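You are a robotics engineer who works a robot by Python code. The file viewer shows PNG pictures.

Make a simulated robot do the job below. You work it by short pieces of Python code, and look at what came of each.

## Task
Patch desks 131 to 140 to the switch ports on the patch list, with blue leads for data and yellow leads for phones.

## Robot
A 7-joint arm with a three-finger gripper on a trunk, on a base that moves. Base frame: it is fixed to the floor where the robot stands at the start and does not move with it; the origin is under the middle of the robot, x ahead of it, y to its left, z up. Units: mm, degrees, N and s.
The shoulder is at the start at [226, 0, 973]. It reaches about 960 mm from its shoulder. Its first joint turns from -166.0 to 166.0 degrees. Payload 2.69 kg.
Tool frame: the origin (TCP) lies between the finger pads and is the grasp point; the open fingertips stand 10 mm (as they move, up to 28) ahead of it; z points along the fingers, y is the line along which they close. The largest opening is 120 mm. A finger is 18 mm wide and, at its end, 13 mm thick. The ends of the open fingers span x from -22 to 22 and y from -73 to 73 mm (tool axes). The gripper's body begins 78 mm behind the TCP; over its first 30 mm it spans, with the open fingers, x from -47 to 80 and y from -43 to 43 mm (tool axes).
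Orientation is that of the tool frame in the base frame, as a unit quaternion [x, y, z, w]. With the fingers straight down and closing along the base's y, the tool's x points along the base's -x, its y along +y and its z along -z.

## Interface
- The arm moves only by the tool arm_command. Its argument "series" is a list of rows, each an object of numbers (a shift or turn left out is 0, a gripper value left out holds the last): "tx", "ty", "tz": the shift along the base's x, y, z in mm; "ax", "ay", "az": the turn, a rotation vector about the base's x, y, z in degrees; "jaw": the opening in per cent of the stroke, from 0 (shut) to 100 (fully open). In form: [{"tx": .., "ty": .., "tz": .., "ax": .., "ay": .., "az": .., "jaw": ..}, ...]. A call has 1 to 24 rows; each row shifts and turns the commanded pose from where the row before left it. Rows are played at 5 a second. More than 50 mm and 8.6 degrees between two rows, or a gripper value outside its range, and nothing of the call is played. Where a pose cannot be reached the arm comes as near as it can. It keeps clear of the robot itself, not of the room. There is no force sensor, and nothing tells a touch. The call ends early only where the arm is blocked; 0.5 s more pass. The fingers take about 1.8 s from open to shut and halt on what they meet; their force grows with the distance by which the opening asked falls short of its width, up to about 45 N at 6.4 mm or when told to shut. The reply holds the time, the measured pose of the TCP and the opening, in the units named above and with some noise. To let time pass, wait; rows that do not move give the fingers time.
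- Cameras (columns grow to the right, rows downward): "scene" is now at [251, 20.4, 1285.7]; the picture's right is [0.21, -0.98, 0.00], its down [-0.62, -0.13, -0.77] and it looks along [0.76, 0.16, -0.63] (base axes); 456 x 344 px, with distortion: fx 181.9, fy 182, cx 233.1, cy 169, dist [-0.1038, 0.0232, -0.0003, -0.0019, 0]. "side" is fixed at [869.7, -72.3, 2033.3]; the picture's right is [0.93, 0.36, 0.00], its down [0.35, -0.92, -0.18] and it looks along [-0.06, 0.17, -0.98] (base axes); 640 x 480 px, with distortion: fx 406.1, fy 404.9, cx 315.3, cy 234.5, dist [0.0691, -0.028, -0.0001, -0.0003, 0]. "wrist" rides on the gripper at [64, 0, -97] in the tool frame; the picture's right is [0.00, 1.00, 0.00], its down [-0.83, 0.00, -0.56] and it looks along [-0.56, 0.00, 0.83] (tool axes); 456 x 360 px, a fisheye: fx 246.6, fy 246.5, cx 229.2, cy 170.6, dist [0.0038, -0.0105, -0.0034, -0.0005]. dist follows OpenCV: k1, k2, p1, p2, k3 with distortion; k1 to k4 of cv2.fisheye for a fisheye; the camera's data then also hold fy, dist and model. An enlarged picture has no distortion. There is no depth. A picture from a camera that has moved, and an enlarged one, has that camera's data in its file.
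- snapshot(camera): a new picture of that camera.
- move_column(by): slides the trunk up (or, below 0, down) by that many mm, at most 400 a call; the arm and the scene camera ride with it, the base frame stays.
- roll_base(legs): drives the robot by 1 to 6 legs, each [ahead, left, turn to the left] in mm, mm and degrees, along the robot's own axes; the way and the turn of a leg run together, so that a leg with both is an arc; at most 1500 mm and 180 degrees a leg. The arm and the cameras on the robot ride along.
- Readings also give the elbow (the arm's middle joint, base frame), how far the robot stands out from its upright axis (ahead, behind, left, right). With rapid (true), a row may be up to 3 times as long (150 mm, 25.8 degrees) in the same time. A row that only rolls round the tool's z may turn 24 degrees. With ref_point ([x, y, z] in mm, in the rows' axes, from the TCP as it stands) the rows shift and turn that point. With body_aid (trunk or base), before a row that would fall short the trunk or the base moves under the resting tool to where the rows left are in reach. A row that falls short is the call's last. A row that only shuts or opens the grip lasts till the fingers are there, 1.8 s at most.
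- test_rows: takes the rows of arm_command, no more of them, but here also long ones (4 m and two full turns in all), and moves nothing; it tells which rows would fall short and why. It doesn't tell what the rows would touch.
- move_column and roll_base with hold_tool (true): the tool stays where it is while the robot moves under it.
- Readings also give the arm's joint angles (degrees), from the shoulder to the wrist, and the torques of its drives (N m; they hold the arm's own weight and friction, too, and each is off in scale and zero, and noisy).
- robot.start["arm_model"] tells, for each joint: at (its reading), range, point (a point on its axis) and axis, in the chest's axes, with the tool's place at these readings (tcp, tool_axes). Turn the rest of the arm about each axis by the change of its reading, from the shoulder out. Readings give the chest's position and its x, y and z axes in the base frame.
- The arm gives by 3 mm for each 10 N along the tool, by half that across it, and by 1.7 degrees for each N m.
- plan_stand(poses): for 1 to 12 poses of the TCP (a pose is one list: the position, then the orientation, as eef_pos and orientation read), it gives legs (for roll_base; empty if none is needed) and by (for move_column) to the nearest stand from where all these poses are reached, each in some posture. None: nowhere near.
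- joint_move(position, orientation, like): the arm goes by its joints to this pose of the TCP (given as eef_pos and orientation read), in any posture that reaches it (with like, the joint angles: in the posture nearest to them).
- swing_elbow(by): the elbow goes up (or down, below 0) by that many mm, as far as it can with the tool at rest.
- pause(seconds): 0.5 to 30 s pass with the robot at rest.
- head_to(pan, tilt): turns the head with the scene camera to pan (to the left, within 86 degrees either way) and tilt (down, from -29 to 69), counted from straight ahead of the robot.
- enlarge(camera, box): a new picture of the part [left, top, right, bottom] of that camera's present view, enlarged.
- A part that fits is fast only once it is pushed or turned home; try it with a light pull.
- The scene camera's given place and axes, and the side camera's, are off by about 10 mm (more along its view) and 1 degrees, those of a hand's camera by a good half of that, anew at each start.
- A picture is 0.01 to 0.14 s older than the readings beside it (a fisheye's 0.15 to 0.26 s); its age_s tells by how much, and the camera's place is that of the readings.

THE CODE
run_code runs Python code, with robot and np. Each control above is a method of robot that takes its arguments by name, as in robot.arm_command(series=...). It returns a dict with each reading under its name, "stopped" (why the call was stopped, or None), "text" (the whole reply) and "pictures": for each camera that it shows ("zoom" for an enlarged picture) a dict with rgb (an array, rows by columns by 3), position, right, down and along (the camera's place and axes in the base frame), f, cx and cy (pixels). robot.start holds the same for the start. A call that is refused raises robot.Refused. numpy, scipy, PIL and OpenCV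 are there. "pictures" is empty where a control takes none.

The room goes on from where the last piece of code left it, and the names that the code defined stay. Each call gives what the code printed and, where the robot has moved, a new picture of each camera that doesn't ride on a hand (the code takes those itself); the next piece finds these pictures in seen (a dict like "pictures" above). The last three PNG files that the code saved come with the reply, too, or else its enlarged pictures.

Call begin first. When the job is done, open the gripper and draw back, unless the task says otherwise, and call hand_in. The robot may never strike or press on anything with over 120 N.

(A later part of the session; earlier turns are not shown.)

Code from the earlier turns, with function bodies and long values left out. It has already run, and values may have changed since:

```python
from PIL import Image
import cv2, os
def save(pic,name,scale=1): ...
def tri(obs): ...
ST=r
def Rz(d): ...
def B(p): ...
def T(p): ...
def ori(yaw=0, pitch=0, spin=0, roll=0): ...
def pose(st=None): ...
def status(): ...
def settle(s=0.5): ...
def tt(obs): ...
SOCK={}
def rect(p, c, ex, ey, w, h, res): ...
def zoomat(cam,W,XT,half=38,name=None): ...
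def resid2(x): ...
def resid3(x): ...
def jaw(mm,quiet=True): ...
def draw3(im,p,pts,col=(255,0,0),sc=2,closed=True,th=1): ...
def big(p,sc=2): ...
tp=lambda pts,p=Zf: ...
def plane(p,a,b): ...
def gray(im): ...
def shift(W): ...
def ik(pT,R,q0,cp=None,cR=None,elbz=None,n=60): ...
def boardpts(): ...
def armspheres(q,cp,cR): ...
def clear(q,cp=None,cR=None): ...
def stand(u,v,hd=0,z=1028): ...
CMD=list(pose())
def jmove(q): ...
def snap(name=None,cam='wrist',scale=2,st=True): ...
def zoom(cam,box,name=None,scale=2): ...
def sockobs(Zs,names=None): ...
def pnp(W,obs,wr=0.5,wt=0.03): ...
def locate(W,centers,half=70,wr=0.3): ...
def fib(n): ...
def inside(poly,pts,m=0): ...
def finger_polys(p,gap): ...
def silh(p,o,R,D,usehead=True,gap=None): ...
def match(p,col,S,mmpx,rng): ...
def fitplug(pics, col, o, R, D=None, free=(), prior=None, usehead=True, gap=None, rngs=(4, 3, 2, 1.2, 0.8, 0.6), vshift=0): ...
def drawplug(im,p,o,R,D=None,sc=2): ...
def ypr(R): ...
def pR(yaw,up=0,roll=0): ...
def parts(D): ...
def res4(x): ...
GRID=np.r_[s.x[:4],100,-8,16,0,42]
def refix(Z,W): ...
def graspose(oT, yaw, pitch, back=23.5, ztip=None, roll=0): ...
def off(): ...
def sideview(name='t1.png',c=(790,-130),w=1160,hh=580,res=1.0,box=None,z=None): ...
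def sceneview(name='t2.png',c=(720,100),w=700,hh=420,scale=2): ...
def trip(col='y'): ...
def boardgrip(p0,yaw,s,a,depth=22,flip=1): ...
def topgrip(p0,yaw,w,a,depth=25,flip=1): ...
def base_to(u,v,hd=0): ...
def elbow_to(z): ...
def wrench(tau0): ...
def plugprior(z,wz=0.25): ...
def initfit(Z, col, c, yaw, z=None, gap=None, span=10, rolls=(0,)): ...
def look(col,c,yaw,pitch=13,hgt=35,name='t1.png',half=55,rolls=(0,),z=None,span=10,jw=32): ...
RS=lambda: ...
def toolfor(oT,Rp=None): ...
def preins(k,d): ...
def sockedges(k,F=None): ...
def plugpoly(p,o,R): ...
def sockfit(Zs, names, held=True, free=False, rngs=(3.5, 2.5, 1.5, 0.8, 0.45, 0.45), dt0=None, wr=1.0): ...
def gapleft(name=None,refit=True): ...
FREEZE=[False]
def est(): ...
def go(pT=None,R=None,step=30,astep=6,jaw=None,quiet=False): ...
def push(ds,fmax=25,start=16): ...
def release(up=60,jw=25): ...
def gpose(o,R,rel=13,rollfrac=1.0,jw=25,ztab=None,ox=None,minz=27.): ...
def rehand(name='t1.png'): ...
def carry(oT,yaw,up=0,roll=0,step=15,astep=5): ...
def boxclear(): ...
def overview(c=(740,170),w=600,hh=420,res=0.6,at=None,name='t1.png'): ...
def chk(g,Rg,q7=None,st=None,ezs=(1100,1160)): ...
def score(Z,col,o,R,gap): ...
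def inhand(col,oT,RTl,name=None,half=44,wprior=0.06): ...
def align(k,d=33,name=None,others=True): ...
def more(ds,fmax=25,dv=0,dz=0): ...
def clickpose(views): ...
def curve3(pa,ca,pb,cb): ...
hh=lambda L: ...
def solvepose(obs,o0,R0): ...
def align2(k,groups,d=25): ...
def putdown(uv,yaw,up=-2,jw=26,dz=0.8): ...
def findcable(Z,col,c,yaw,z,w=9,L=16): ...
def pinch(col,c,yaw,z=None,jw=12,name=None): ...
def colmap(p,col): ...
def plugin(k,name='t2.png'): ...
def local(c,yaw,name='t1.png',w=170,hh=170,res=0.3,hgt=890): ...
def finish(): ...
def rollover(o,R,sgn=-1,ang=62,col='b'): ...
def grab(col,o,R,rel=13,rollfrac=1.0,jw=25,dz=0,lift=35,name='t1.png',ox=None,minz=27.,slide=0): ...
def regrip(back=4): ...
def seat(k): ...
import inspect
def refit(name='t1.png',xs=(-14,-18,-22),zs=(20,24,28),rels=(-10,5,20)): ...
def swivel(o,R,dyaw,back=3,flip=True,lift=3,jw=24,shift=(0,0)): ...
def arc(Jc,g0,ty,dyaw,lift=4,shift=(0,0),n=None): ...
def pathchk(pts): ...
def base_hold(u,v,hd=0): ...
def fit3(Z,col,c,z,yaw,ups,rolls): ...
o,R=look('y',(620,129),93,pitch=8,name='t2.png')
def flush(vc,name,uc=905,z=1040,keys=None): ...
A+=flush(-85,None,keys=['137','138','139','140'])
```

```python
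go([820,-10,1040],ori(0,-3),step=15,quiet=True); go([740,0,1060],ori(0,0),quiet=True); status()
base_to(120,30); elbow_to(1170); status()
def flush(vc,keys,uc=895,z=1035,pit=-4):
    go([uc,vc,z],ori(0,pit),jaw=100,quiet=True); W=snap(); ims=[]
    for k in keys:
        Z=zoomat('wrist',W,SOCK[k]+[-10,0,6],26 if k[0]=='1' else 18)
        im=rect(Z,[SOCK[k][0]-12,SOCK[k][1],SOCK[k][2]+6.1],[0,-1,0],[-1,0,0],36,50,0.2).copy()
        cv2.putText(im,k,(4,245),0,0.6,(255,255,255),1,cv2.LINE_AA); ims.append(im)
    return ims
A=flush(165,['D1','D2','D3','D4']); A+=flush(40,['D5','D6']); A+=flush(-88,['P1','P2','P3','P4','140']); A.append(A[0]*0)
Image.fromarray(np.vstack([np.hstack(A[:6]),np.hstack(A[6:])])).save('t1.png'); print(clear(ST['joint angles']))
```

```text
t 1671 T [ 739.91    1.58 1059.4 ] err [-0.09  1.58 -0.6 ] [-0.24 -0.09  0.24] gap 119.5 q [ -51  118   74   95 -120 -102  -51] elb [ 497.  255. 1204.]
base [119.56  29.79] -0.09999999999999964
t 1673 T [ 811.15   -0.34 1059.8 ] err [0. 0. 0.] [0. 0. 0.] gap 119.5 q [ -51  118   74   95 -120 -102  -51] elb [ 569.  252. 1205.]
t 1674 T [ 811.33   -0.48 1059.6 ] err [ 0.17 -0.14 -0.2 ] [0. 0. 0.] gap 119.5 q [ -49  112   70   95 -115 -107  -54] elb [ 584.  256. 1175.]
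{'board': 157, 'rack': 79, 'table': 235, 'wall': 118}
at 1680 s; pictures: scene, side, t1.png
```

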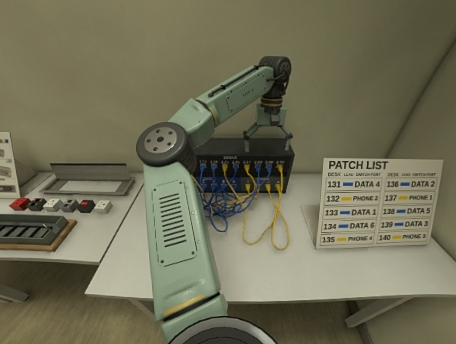

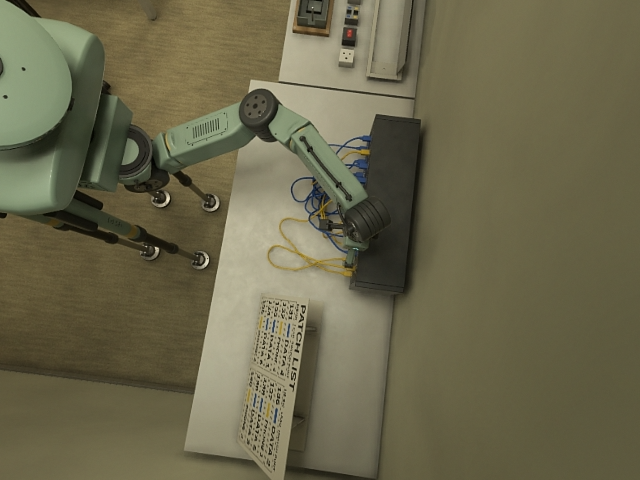

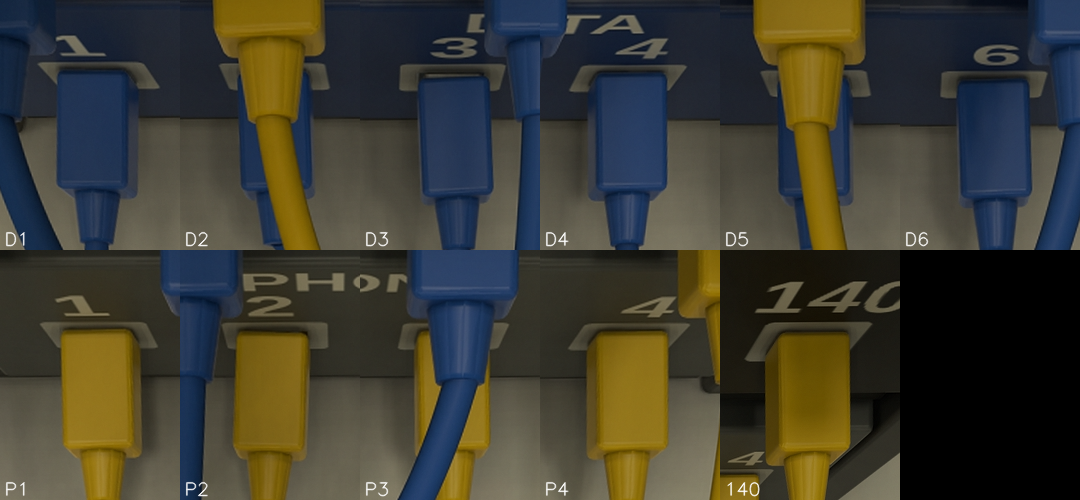

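```python
go([850,150,1045],ori(0,0),jaw=100,quiet=True); W1=snap(); Z1=zoomat('wrist',W1,[860,150,860],75); save(Z1,'t1.png',2)
go([790,150,1020],ori(0,25),quiet=True); W2=snap(); Z2=zoomat('wrist',W2,[860,150,860],90); save(Z2,'t2.png',2); status()
go([800,-30,1060],ori(0,0),quiet=True)
S=snap(cam='scene'); Z3=zoomat('scene',S,[850,150,860],42); save(Z3,'t3.png',2)
```

```text
t 1685 T [ 790.19  149.82 1019.8 ] err [ 0.19 -0.18 -0.2 ] [-0.23  0.03  0.04] gap 119.5 q [-80  99  61 120 -95 -92 -44] elb [ 438.  369. 1100.]
at 1687 s; pictures: scene, side, t1.png, t2.png, t3.png
```

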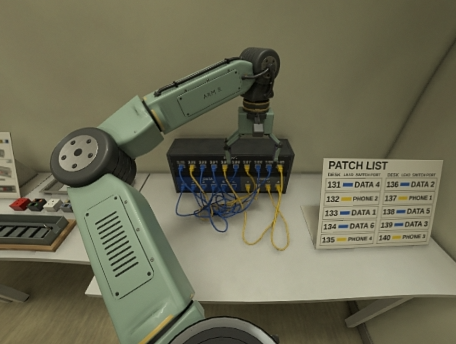

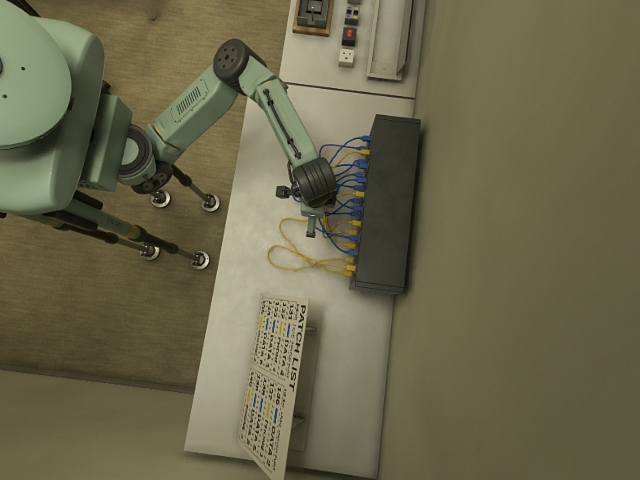

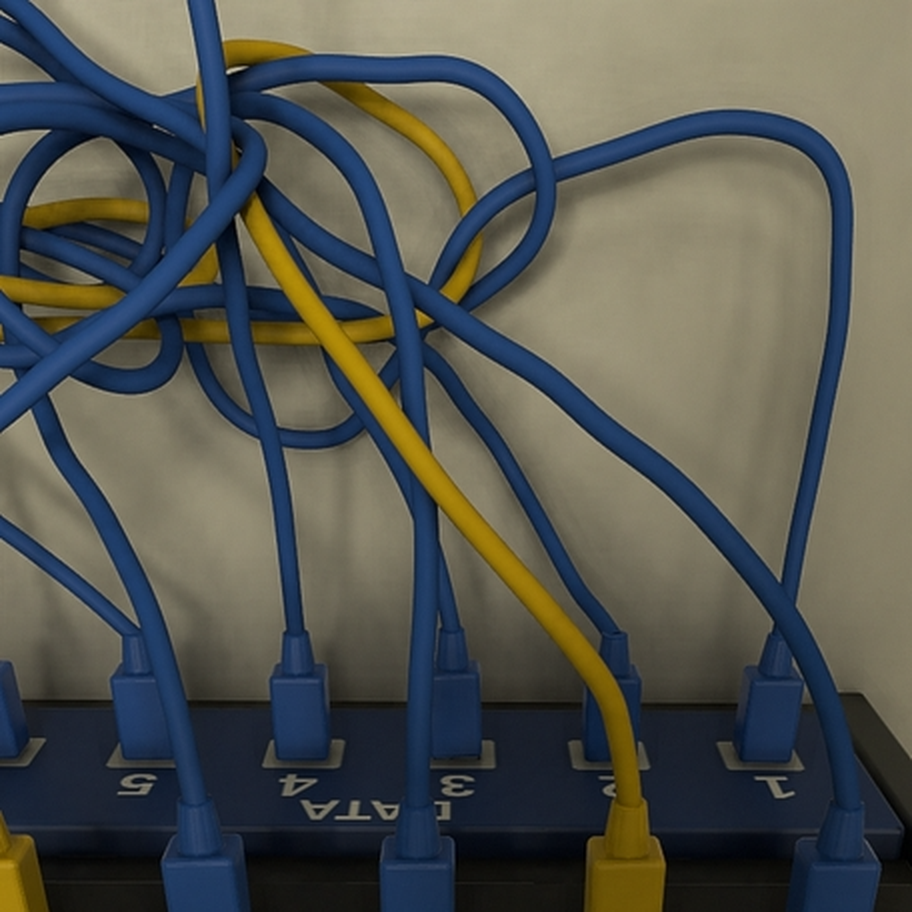

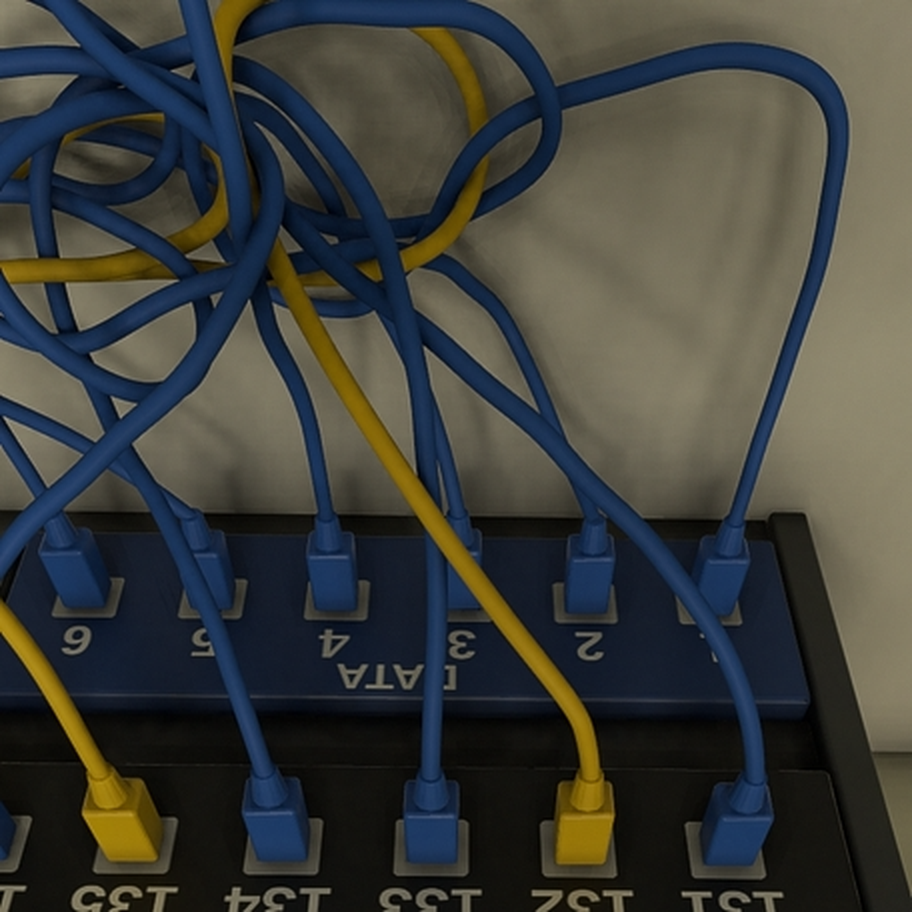

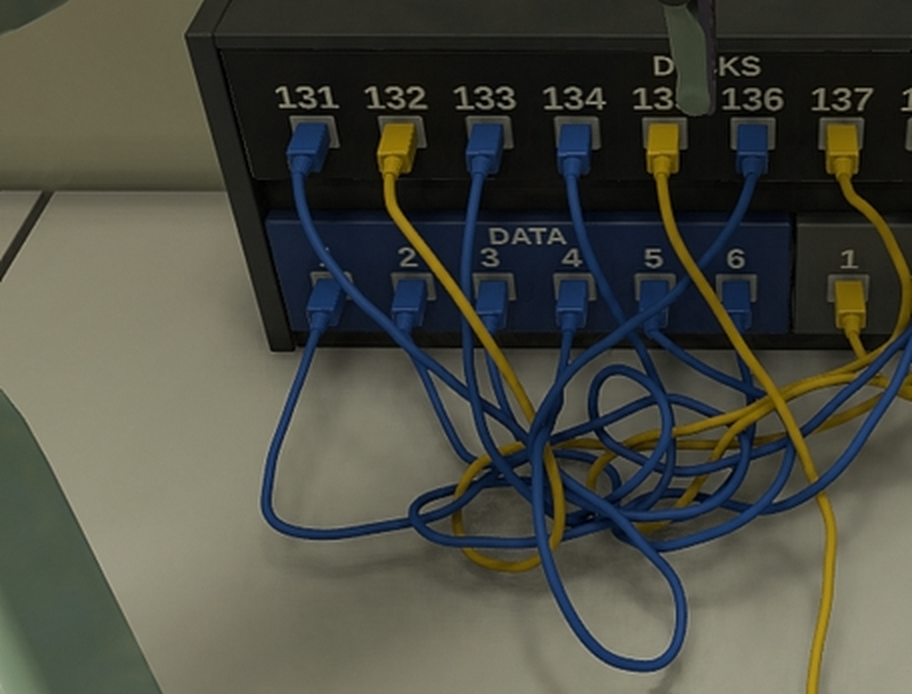

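```python
def curve2(Pa,pa,Pb,pb,sc=2):
    pb=np.array(pb,float)/sc; t=np.linspace(0,len(pb)-1,400); D=np.c_[np.interp(t,range(len(pb)),pb[:,0]),np.interp(t,range(len(pb)),pb[:,1])]; out=[]
    for a in np.array(pa,float)/sc:
        best=min(((sum(r),X) for X,r in (tri([(Pa,a),(Pb,d)]) for d in D[::3])),key=lambda z:z[0]); out.append(np.r_[T(best[1]),best[0]])
    return np.array(out).round(0)
print('132',curve2(Z1,[(622,730),(570,635),(500,555),(430,475),(350,365),(290,275),(250,205)],Z2,[(592,770),(580,710),(500,610),(430,515),(370,420),(320,330),(275,245)]))
print('133',curve2(Z1,[(420,730),(425,620),(422,480),(410,350),(385,250),(345,150),(290,105)],Z3,[(480,175),(468,250),(468,340),(475,410),(500,470),(530,500),(570,515)]))
print('131',curve2(Z1,[(840,740),(780,595),(690,490),(600,425),(500,345),(400,285),(310,230)],Z2,[(752,780),(735,670),(680,575),(590,480),(500,405),(420,335),(340,265),(290,215)]))
print('136',curve2(Z1,[(20,400),(100,330),(180,260),(240,190)],Z2,[(0,560),(100,465),(190,380),(240,295),(268,220),(268,170)]))
print('134',curve2(Z1,[(185,740),(150,620),(110,520),(60,450)],Z3,[(572,175),(585,240),(615,305),(645,355),(668,410)]))
print('D4 loop',curve2(Z1,[(205,10),(215,100),(222,200),(240,340),(275,500)],Z3,[(570,335),(560,390),(540,440),(538,520),(550,590),(590,650)]))
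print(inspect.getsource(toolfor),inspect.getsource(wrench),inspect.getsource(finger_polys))
```

```text
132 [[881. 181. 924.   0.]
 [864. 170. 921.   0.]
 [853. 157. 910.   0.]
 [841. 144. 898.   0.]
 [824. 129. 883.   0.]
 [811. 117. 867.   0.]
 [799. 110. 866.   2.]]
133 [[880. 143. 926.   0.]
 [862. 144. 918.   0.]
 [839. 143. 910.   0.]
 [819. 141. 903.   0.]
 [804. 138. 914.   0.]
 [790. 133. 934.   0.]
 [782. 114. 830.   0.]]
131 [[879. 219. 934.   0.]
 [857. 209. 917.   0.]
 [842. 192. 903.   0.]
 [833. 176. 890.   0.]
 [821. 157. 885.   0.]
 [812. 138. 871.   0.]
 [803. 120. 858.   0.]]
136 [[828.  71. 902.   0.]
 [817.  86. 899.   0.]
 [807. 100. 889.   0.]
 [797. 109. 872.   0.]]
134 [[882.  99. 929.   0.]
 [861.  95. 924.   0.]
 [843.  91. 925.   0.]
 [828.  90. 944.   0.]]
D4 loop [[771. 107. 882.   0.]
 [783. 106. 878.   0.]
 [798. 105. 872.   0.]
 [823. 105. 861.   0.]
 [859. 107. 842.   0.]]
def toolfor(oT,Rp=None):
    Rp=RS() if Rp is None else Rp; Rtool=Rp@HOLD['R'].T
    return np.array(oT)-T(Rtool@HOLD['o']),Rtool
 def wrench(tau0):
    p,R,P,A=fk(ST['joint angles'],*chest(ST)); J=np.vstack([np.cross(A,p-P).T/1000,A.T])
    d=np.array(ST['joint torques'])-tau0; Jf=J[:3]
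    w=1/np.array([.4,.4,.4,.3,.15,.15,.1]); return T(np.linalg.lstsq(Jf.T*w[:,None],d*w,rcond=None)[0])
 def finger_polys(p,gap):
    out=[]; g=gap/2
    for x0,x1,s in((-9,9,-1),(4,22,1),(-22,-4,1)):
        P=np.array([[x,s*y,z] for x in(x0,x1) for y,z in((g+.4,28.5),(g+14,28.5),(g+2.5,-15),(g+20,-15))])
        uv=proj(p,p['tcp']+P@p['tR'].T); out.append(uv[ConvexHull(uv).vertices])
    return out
at 1687 s; pictures: none, as the robot has not moved
```

```python
TH=35; RD=ori(GRID[3],TH); AX=T(RD[:,2]); TIP=SOCK['D3']+[-22.5,0,-6]
def dpos(s,v=None):
    p=TIP-AX*(28+s)
    if v is not None: p[1]=v
    return p
print(GRID,SOCK['D3'],AX)
for st in [(120,30),(45,100),(60,60)]:
    for s in (0,150): chk(dpos(s),RD,-45,st,ezs=(1130,))
```

```text
[928.29 234.5  827.1    0.39 100.    -8.    16.     0.    42.  ] [928.86 150.5  827.1 ] [ 0.57  0.   -0.82]
(120, 30) 1130 [-74 106 100 119 -70 -51 -57] err 0.0 margin 18 {'board': 359, 'rack': 36, 'table': 84, 'wall': 186}
(120, 30) 1130 [-88 103  74 131 -84 -69 -49] err 0.0 margin 16 {'board': 361, 'rack': 126, 'table': 206, 'wall': 272}
(45, 100) 1130 [-57 106 103 107 -71 -52 -61] err 0.0 margin 18 {'board': 359, 'rack': 36, 'table': 84, 'wall': 186}
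(45, 100) 1130 [-70 104  78 120 -79 -73 -57] err 0.1 margin 20 {'board': 361, 'rack': 126, 'table': 206, 'wall': 272}
(60, 60) 1130 [-63 106 102 109 -72 -51 -57] err 0.0 margin 18 {'board': 359, 'rack': 36, 'table': 84, 'wall': 186}
(60, 60) 1130 [-76 104  78 122 -81 -70 -52] err 0.0 margin 20 {'board': 361, 'rack': 126, 'table': 206, 'wall': 272}
at 1687 s; pictures: none, as the robot has not moved
```

```python
go([780,60,1070],ori(0,0),jaw=0,quiet=True); base_to(60,60); elbow_to(1160)
go(dpos(200,113),RD,jaw=0,quiet=True); elbow_to(1140); go(dpos(150,113)-off(),step=10,quiet=True); settle(); est(); status(); print(off())
W=snap('t1.png'); S=snap(cam='scene'); Z3=zoomat('scene',S,[840,130,890],45); save(Z3,'t2.png',2)
```

```text
base [57.29 59.9 ] 0.20000000000000107
t 1690 T [ 719.35   90.84 1069.4 ] err [0. 0. 0.] [0. 0. 0.] gap 0.0 q [ -59  111   65  100 -116 -109  -50] elb [ 480.  326. 1171.]
t 1695 T [802.55 112.3  966.7 ] err [ 0.31 -0.37 -1.28] [ 0.09 -0.17 -0.19] gap 0.0 q [-72 104  76 123 -81 -74 -57] elb [ 428.  379. 1122.]
[ 0.92 -0.15 -1.11]
at 1695 s; pictures: scene, side, t1.png, t2.png
```

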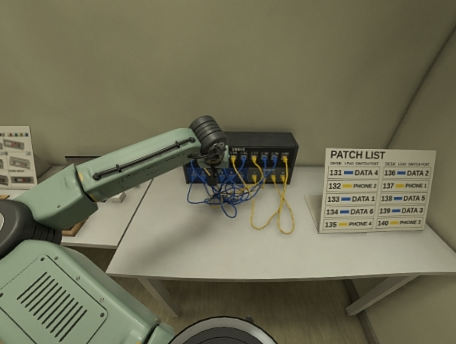

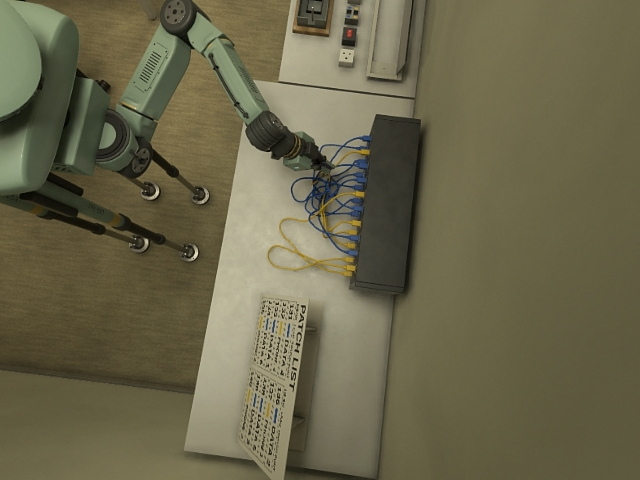

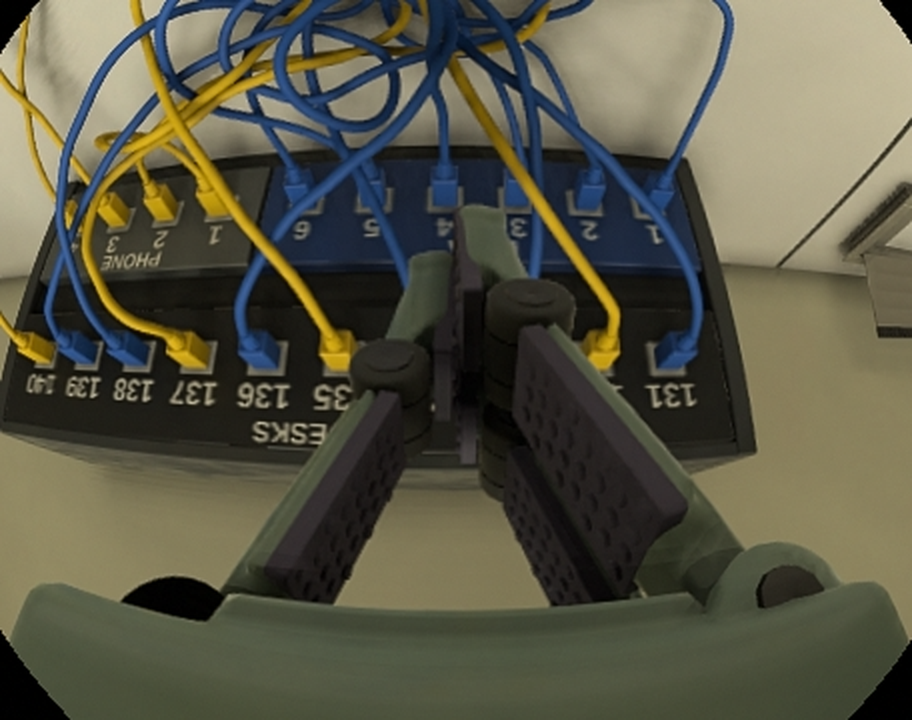

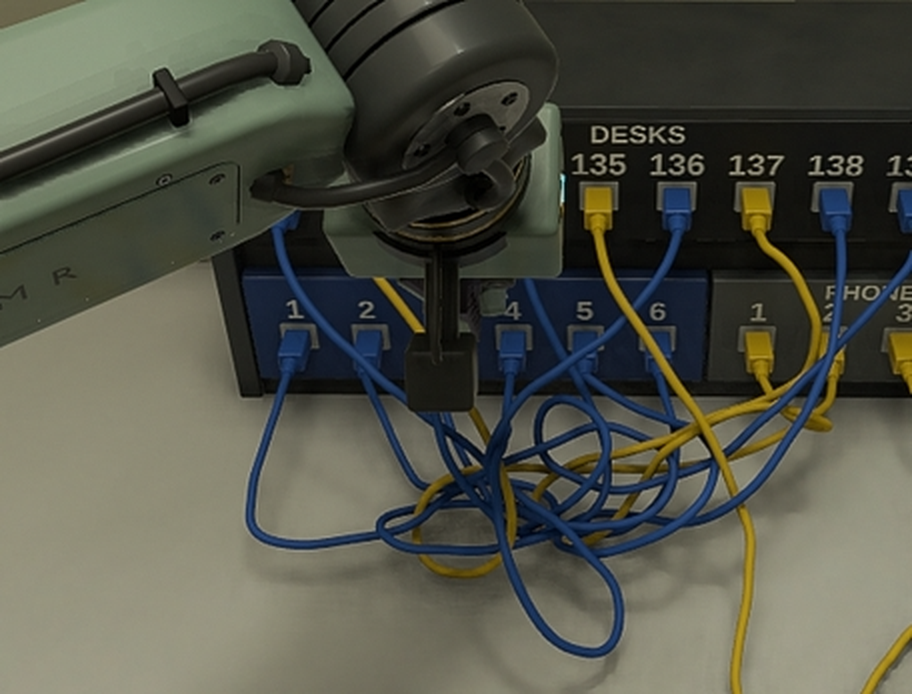

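```python
FREEZE[0]=True; O=off()
go(dpos(120,113)-O,step=8,quiet=True); settle(); t0=np.array(ST['joint torques'])
for s in (100,78):
    go(dpos(s,113)-O,step=6,quiet=True); settle(); print(s,wrench(t0).round(1))
W=snap('t1.png')
for v in (125,138,150.5):
    go(dpos(78,v)-O,step=5,quiet=True); settle(); F=wrench(t0); print(v,F.round(1)); assert np.linalg.norm(F)<8
W=snap('t2.png'); status()
```

```text
100 [-0.3 -0.4  0.3]
78 [-0.4 -0.5  0.2]
125 [-1.5 -0.2  1.6]
138 [-1.1  0.7  0.9]
150.5 [-2.7  2.3  0.6]
t 1706 T [846.06 150.68 908.4 ] err [ 1.41  0.03 -0.64] [ 0.31 -0.19 -0.13] gap 0.0 q [-71 100  84 116 -74 -67 -51] elb [ 435.  382. 1088.]
at 1706 s; pictures: scene, side, t1.png, t2.png
```

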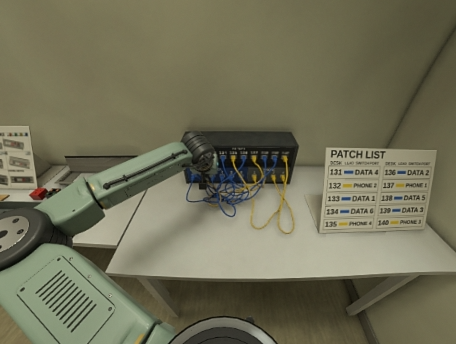

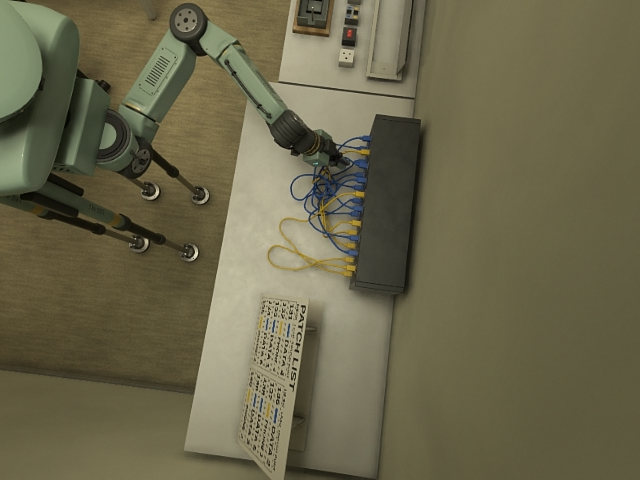

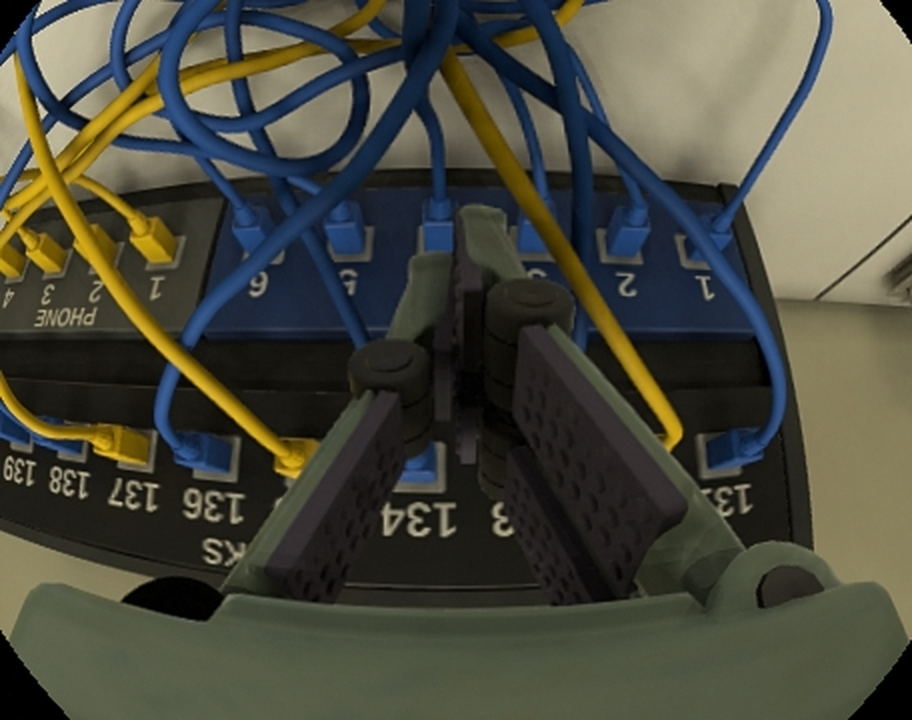

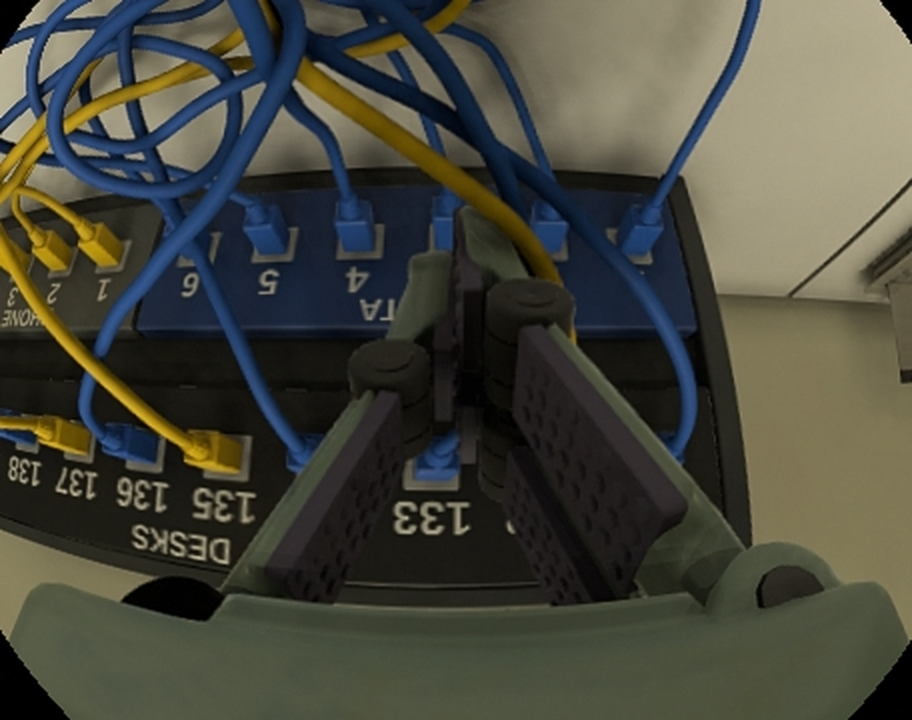

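```python
for s in (60,42):
    go(dpos(s)-O,step=6,quiet=True); settle(); F=wrench(t0); print(s,F.round(1)); assert np.linalg.norm(F)<9
print(jaw(22)); settle(); print(wrench(t0).round(1))
W=snap('t1.png'); Z=zoomat('wrist',W,SOCK['D3']+[-12,0,0],32)
Image.fromarray(drawplug(big(Z,1.7),Z,B(SOCK['D3']),RS(),sc=1.7)).save('t2.png'); status()
```

```text
60 [-1.5  1.9 -1. ]
42 [-2.3  1.1 -0.2]
20.9
[-2.2  3.6 -1.6]
t 1711 T [865.58 149.39 880.9 ] err [ 0.29 -0.98  1.35] [ 0.18 -0.07 -0.05] gap 20.9 q [-68  98  88 113 -71 -65 -52] elb [ 450.  377. 1076.]
at 1711 s; pictures: scene, side, t1.png, t2.png
```

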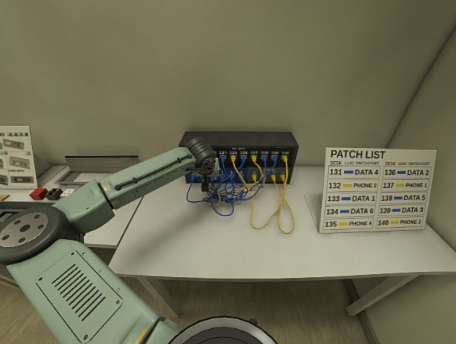

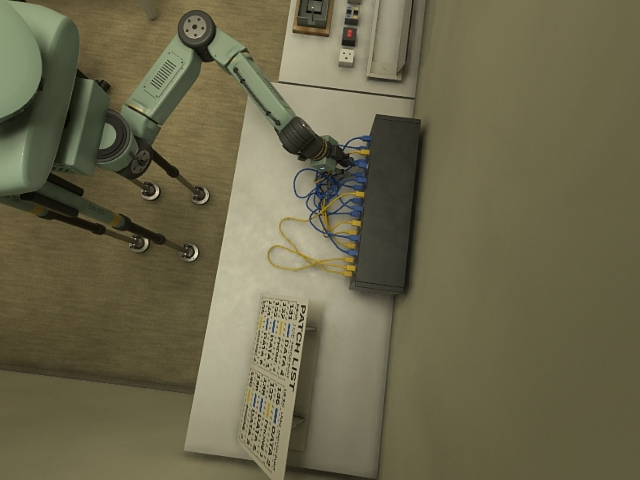

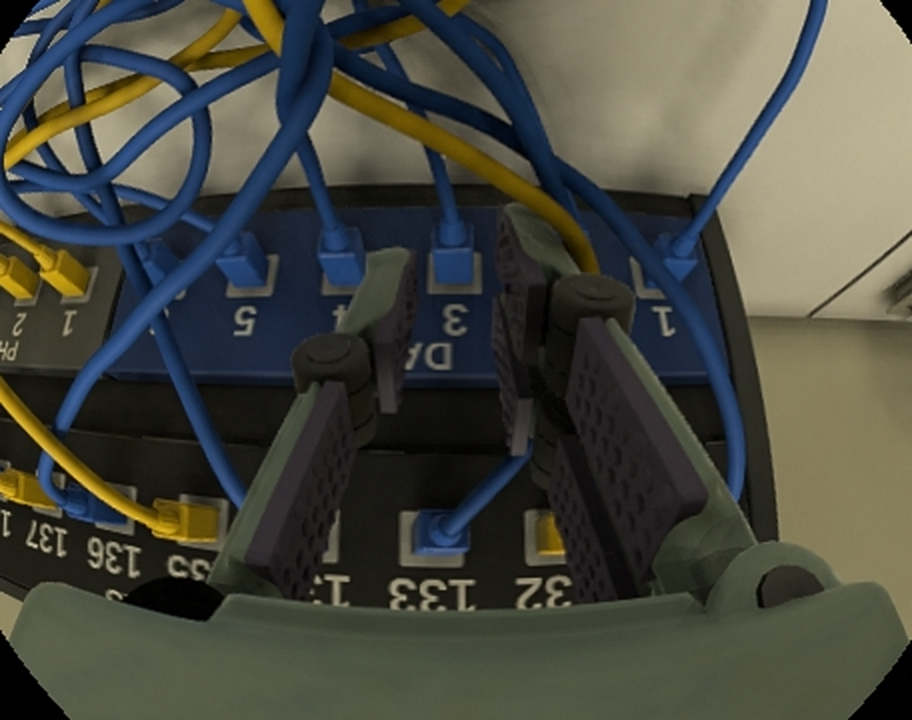

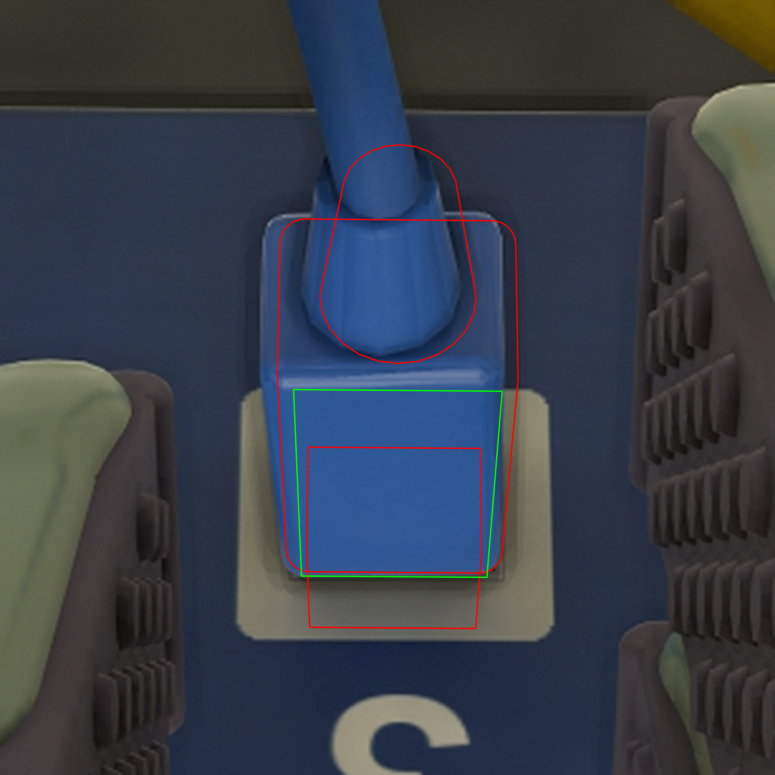

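```python
Wa,Za=W,Z
O=T(pose()[0]-CMD[0])*0.5+O*0.5; print(O)
TIP=SOCK['D3']+[-24,-0.3+0.6*0,-6]
print(T(RD[:,1]))
for s in (28,16):
    go(dpos(s)-O+[0,-0.6,0],step=5,quiet=True); settle(); F=wrench(t0); print(s,F.round(1)); assert np.linalg.norm(F)<10
W=snap('t1.png'); Z=zoomat('wrist',W,SOCK['D3']+[-12,0,0],36)
Image.fromarray(drawplug(big(Z,1.7),Z,B(SOCK['D3']),RS(),sc=1.7)).save('t2.png'); status()
print('plug face in tool',(B(SOCK['D3'])-W['tcp'])@W['tR'])
```

```text
[ 0.6  -0.57  0.12]
[-0.01  1.    0.  ]
28 [-2.4  2.5 -2.5]
16 [-2.   1.5 -2. ]
t 1714 T [878.4  148.85 860.2 ] err [-0.63 -1.14  3.17] [ 0.1  -0.17  0.17] gap 21.7 q [-66  96  90 111 -69 -64 -52] elb [ 459.  374. 1059.]
plug face in tool [-22.2    1.1   56.13]
at 1714 s; pictures: scene, side, t1.png, t2.png
```

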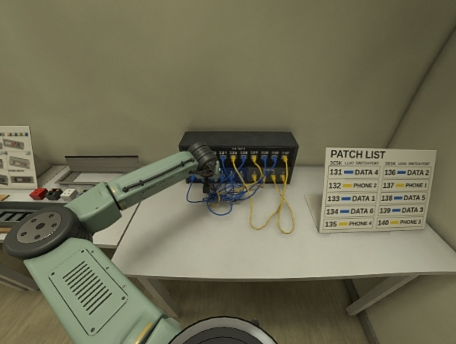

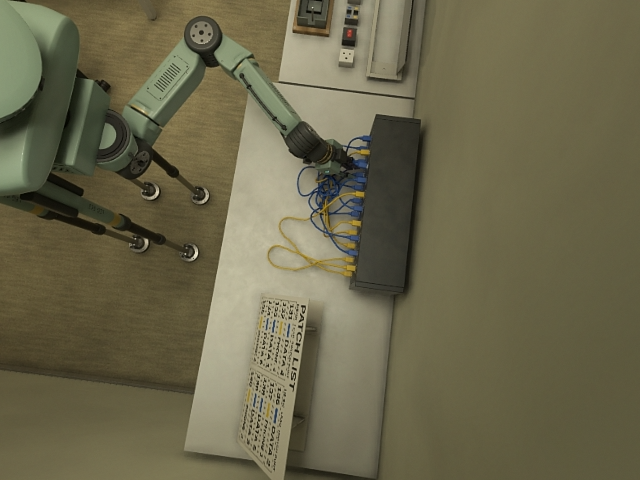

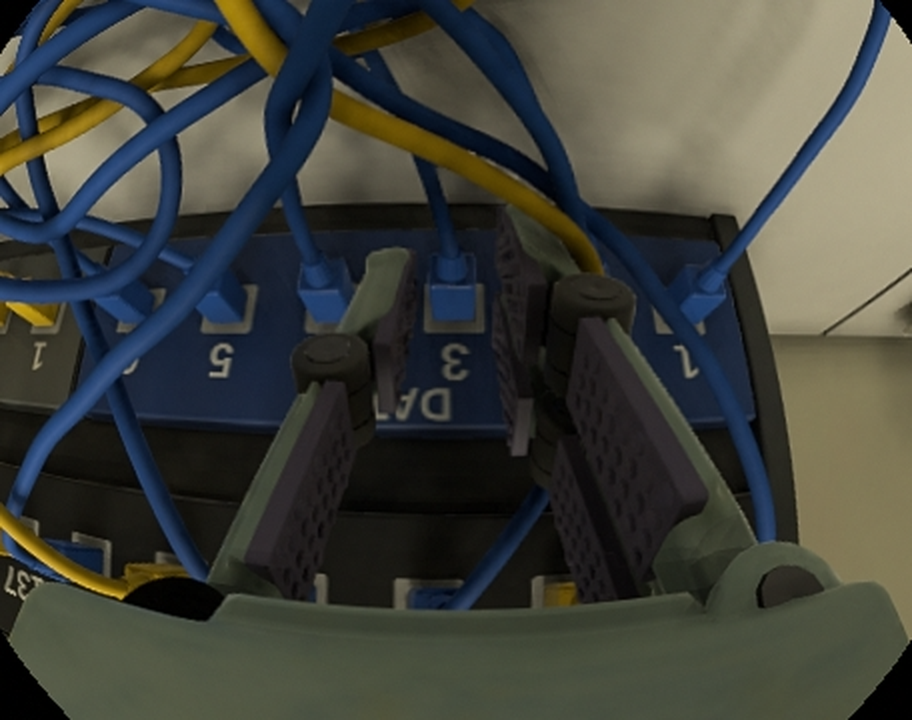

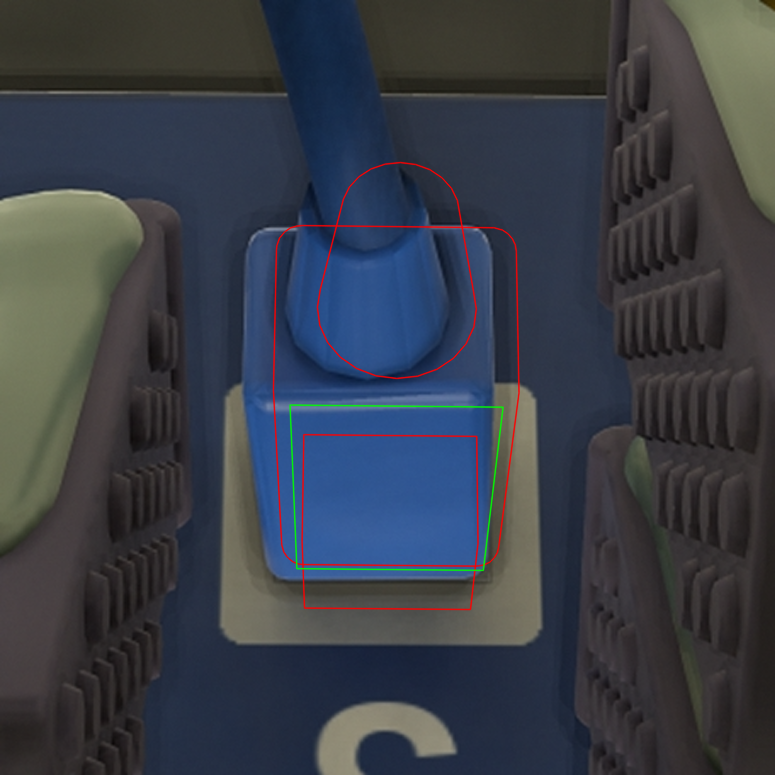

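```python
p0=T(CMD[0])
for d in (9,17):
    go(p0+AX*d,step=4,quiet=True); settle(); F=wrench(t0); print(d,F.round(1)); assert np.linalg.norm(F)<10
W=snap(); print('plug face in tool',(B(SOCK['D3'])-W['tcp'])@W['tR']); Zb=zoom('wrist',[190,110,266,200]); save(Zb,'t1.png',1.5)
t1=np.array(ST['joint torques']); print('gap',jaw(9.5)); settle(); print('F on closing',wrench(t1).round(1))
Zc=zoom('wrist',[190,110,266,200]); save(Zc,'t2.png',1.5); status()
```

```text
9 [-2.5  1.2 -0.7]
17 [-2.9  0.7  3.3]
plug face in tool [-24.24  -0.14  36.21]
gap 14.8
F on closing [1.6 1.2 2.2]
t 1719 T [888.6  149.44 843.9 ] err [-0.17 -0.62  0.8 ] [ 0.24  0.18 -0.16] gap 14.8 q [-65  94  91 109 -67 -63 -51] elb [ 470.  371. 1048.]
at 1719 s; pictures: scene, side, t1.png, t2.png
```

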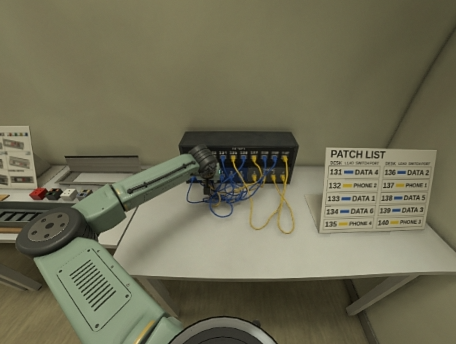

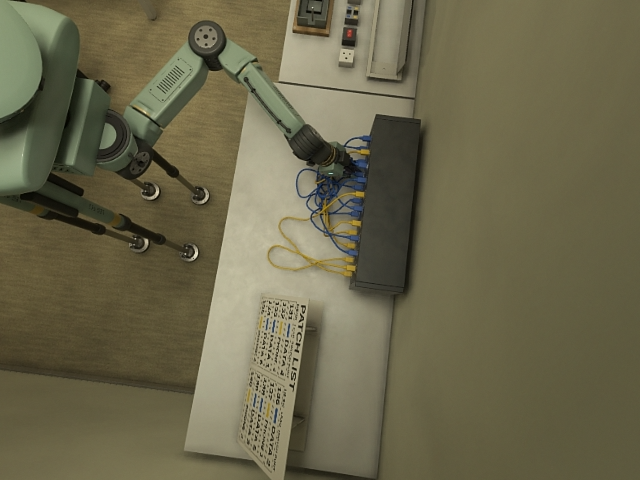

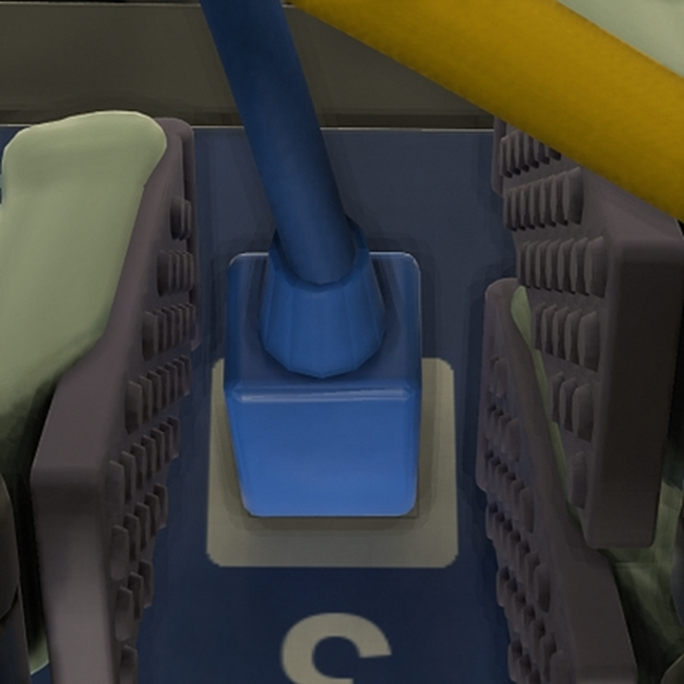

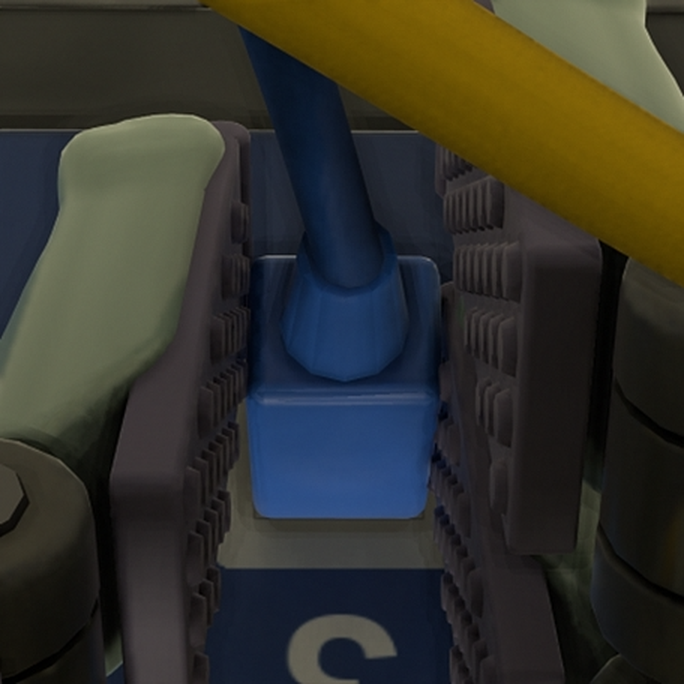

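```python
def strip():
    Zs=zoom('wrist',[212,160,246,194]); im=Zs['rgb'].astype(float); n=im.shape[1]; pr=cv2.GaussianBlur(im[:,int(n*.4):int(n*.6)].mean(1)[:,0][:,None],(0,0),1.5)[:,0]; d=np.gradient(pr)
    a=d.argmax(); b=a+20+d[a+20:].argmin(); return (b-a)*34/n,Zs
p1=T(CMD[0]); ax=Rz(GRID[3])@[1,0,0]; t1=np.array(ST['joint torques']); print('strip',strip()[0])
for d in np.arange(1,10.1,1):
    go(p1+ax*d,step=2,quiet=True); settle(); F=wrench(t1); print(d,F.round(1),ST['finger_gap'],round(strip()[0],2))
    if F[0]>14 or np.linalg.norm(F)>19: break
dmax=d; save(zoom('wrist',[190,110,266,200]),'t1.png',1.5)
```

```text
strip 2.9078947368421053
1.0 [ 0.1 -0.2 -0.3] 14.8 2.91
2.0 [ 6.  -0.4 -1.9] 14.8 2.83
3.0 [ 7.  -0.4  0.2] 14.8 2.83
4.0 [ 9.2 -1.9 -1.2] 14.8 2.83
5.0 [11.8 -2.4 -1.7] 14.8 2.91
6.0 [15.  -2.4 -1.9] 14.8 2.91
at 1724 s; pictures: scene, side, t1.png
```

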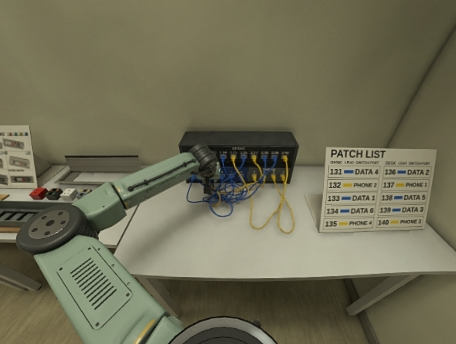

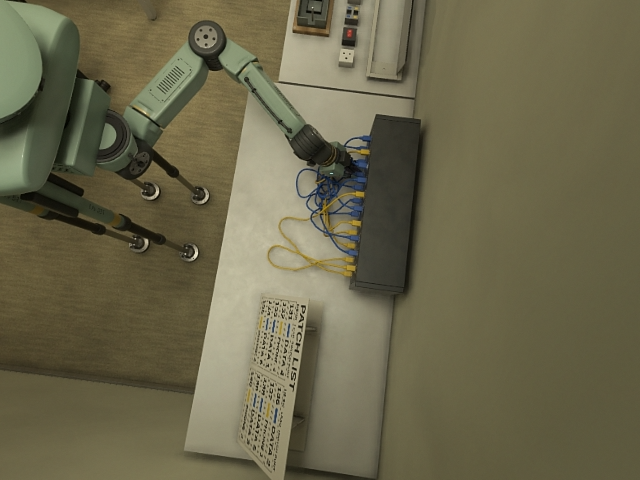

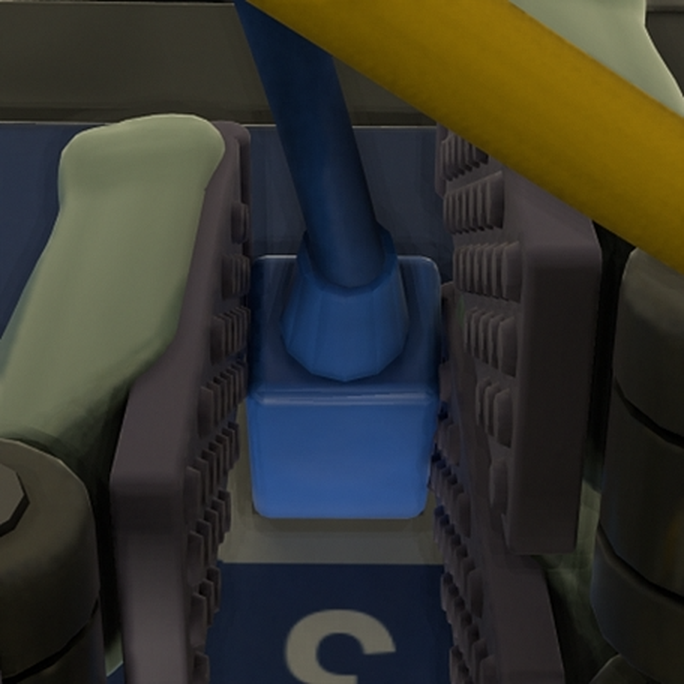

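```python
def strip():
    Zs=zoom('wrist',[190,110,266,200]); im=Zs['rgb'].astype(float); n=im.shape[0]; w=im.shape[1]
    pr=cv2.GaussianBlur(im[:,int(w*.45):int(w*.55)].mean(1),(0,0),0.8); k=n/456
    r=np.gradient(pr[:,0]); b=np.gradient(pr[:,2])
    lo=int(330*k); a=lo+b[lo:int(360*k)].argmin(); lo=int(362*k); c=lo+r[lo:int(400*k)].argmin()
    sub=lambda g,i:i+0.5*(g[i-1]-g[i+1])/(g[i-1]-2*g[i]+g[i+1])
    return round((sub(r,c)-sub(b,a))*1.5/k,1)
print(strip())
for d in (4,2,1,0,-1,-2):
    go(p1+ax*d,step=2,quiet=True); settle(); F=wrench(t1); print(d,F.round(1),ST['finger_gap'],strip())
    if F[0]<-4.5: break
```

```text
45.4
4 [ 8.9 -1.1 -1.4] 14.8 45.7
2 [ 3.9 -1.7 -1.3] 14.8 46.1
1 [ 0.9 -1.9 -1.5] 14.8 46.5
0 [-1.3 -1.9 -0.8] 14.8 46.6
-1 [-5.7 -0.6  0.2] 14.8 47.0
at 1729 s; pictures: scene, side, 2685_zoom.png, 2688_zoom.png, 2691_zoom.png
```

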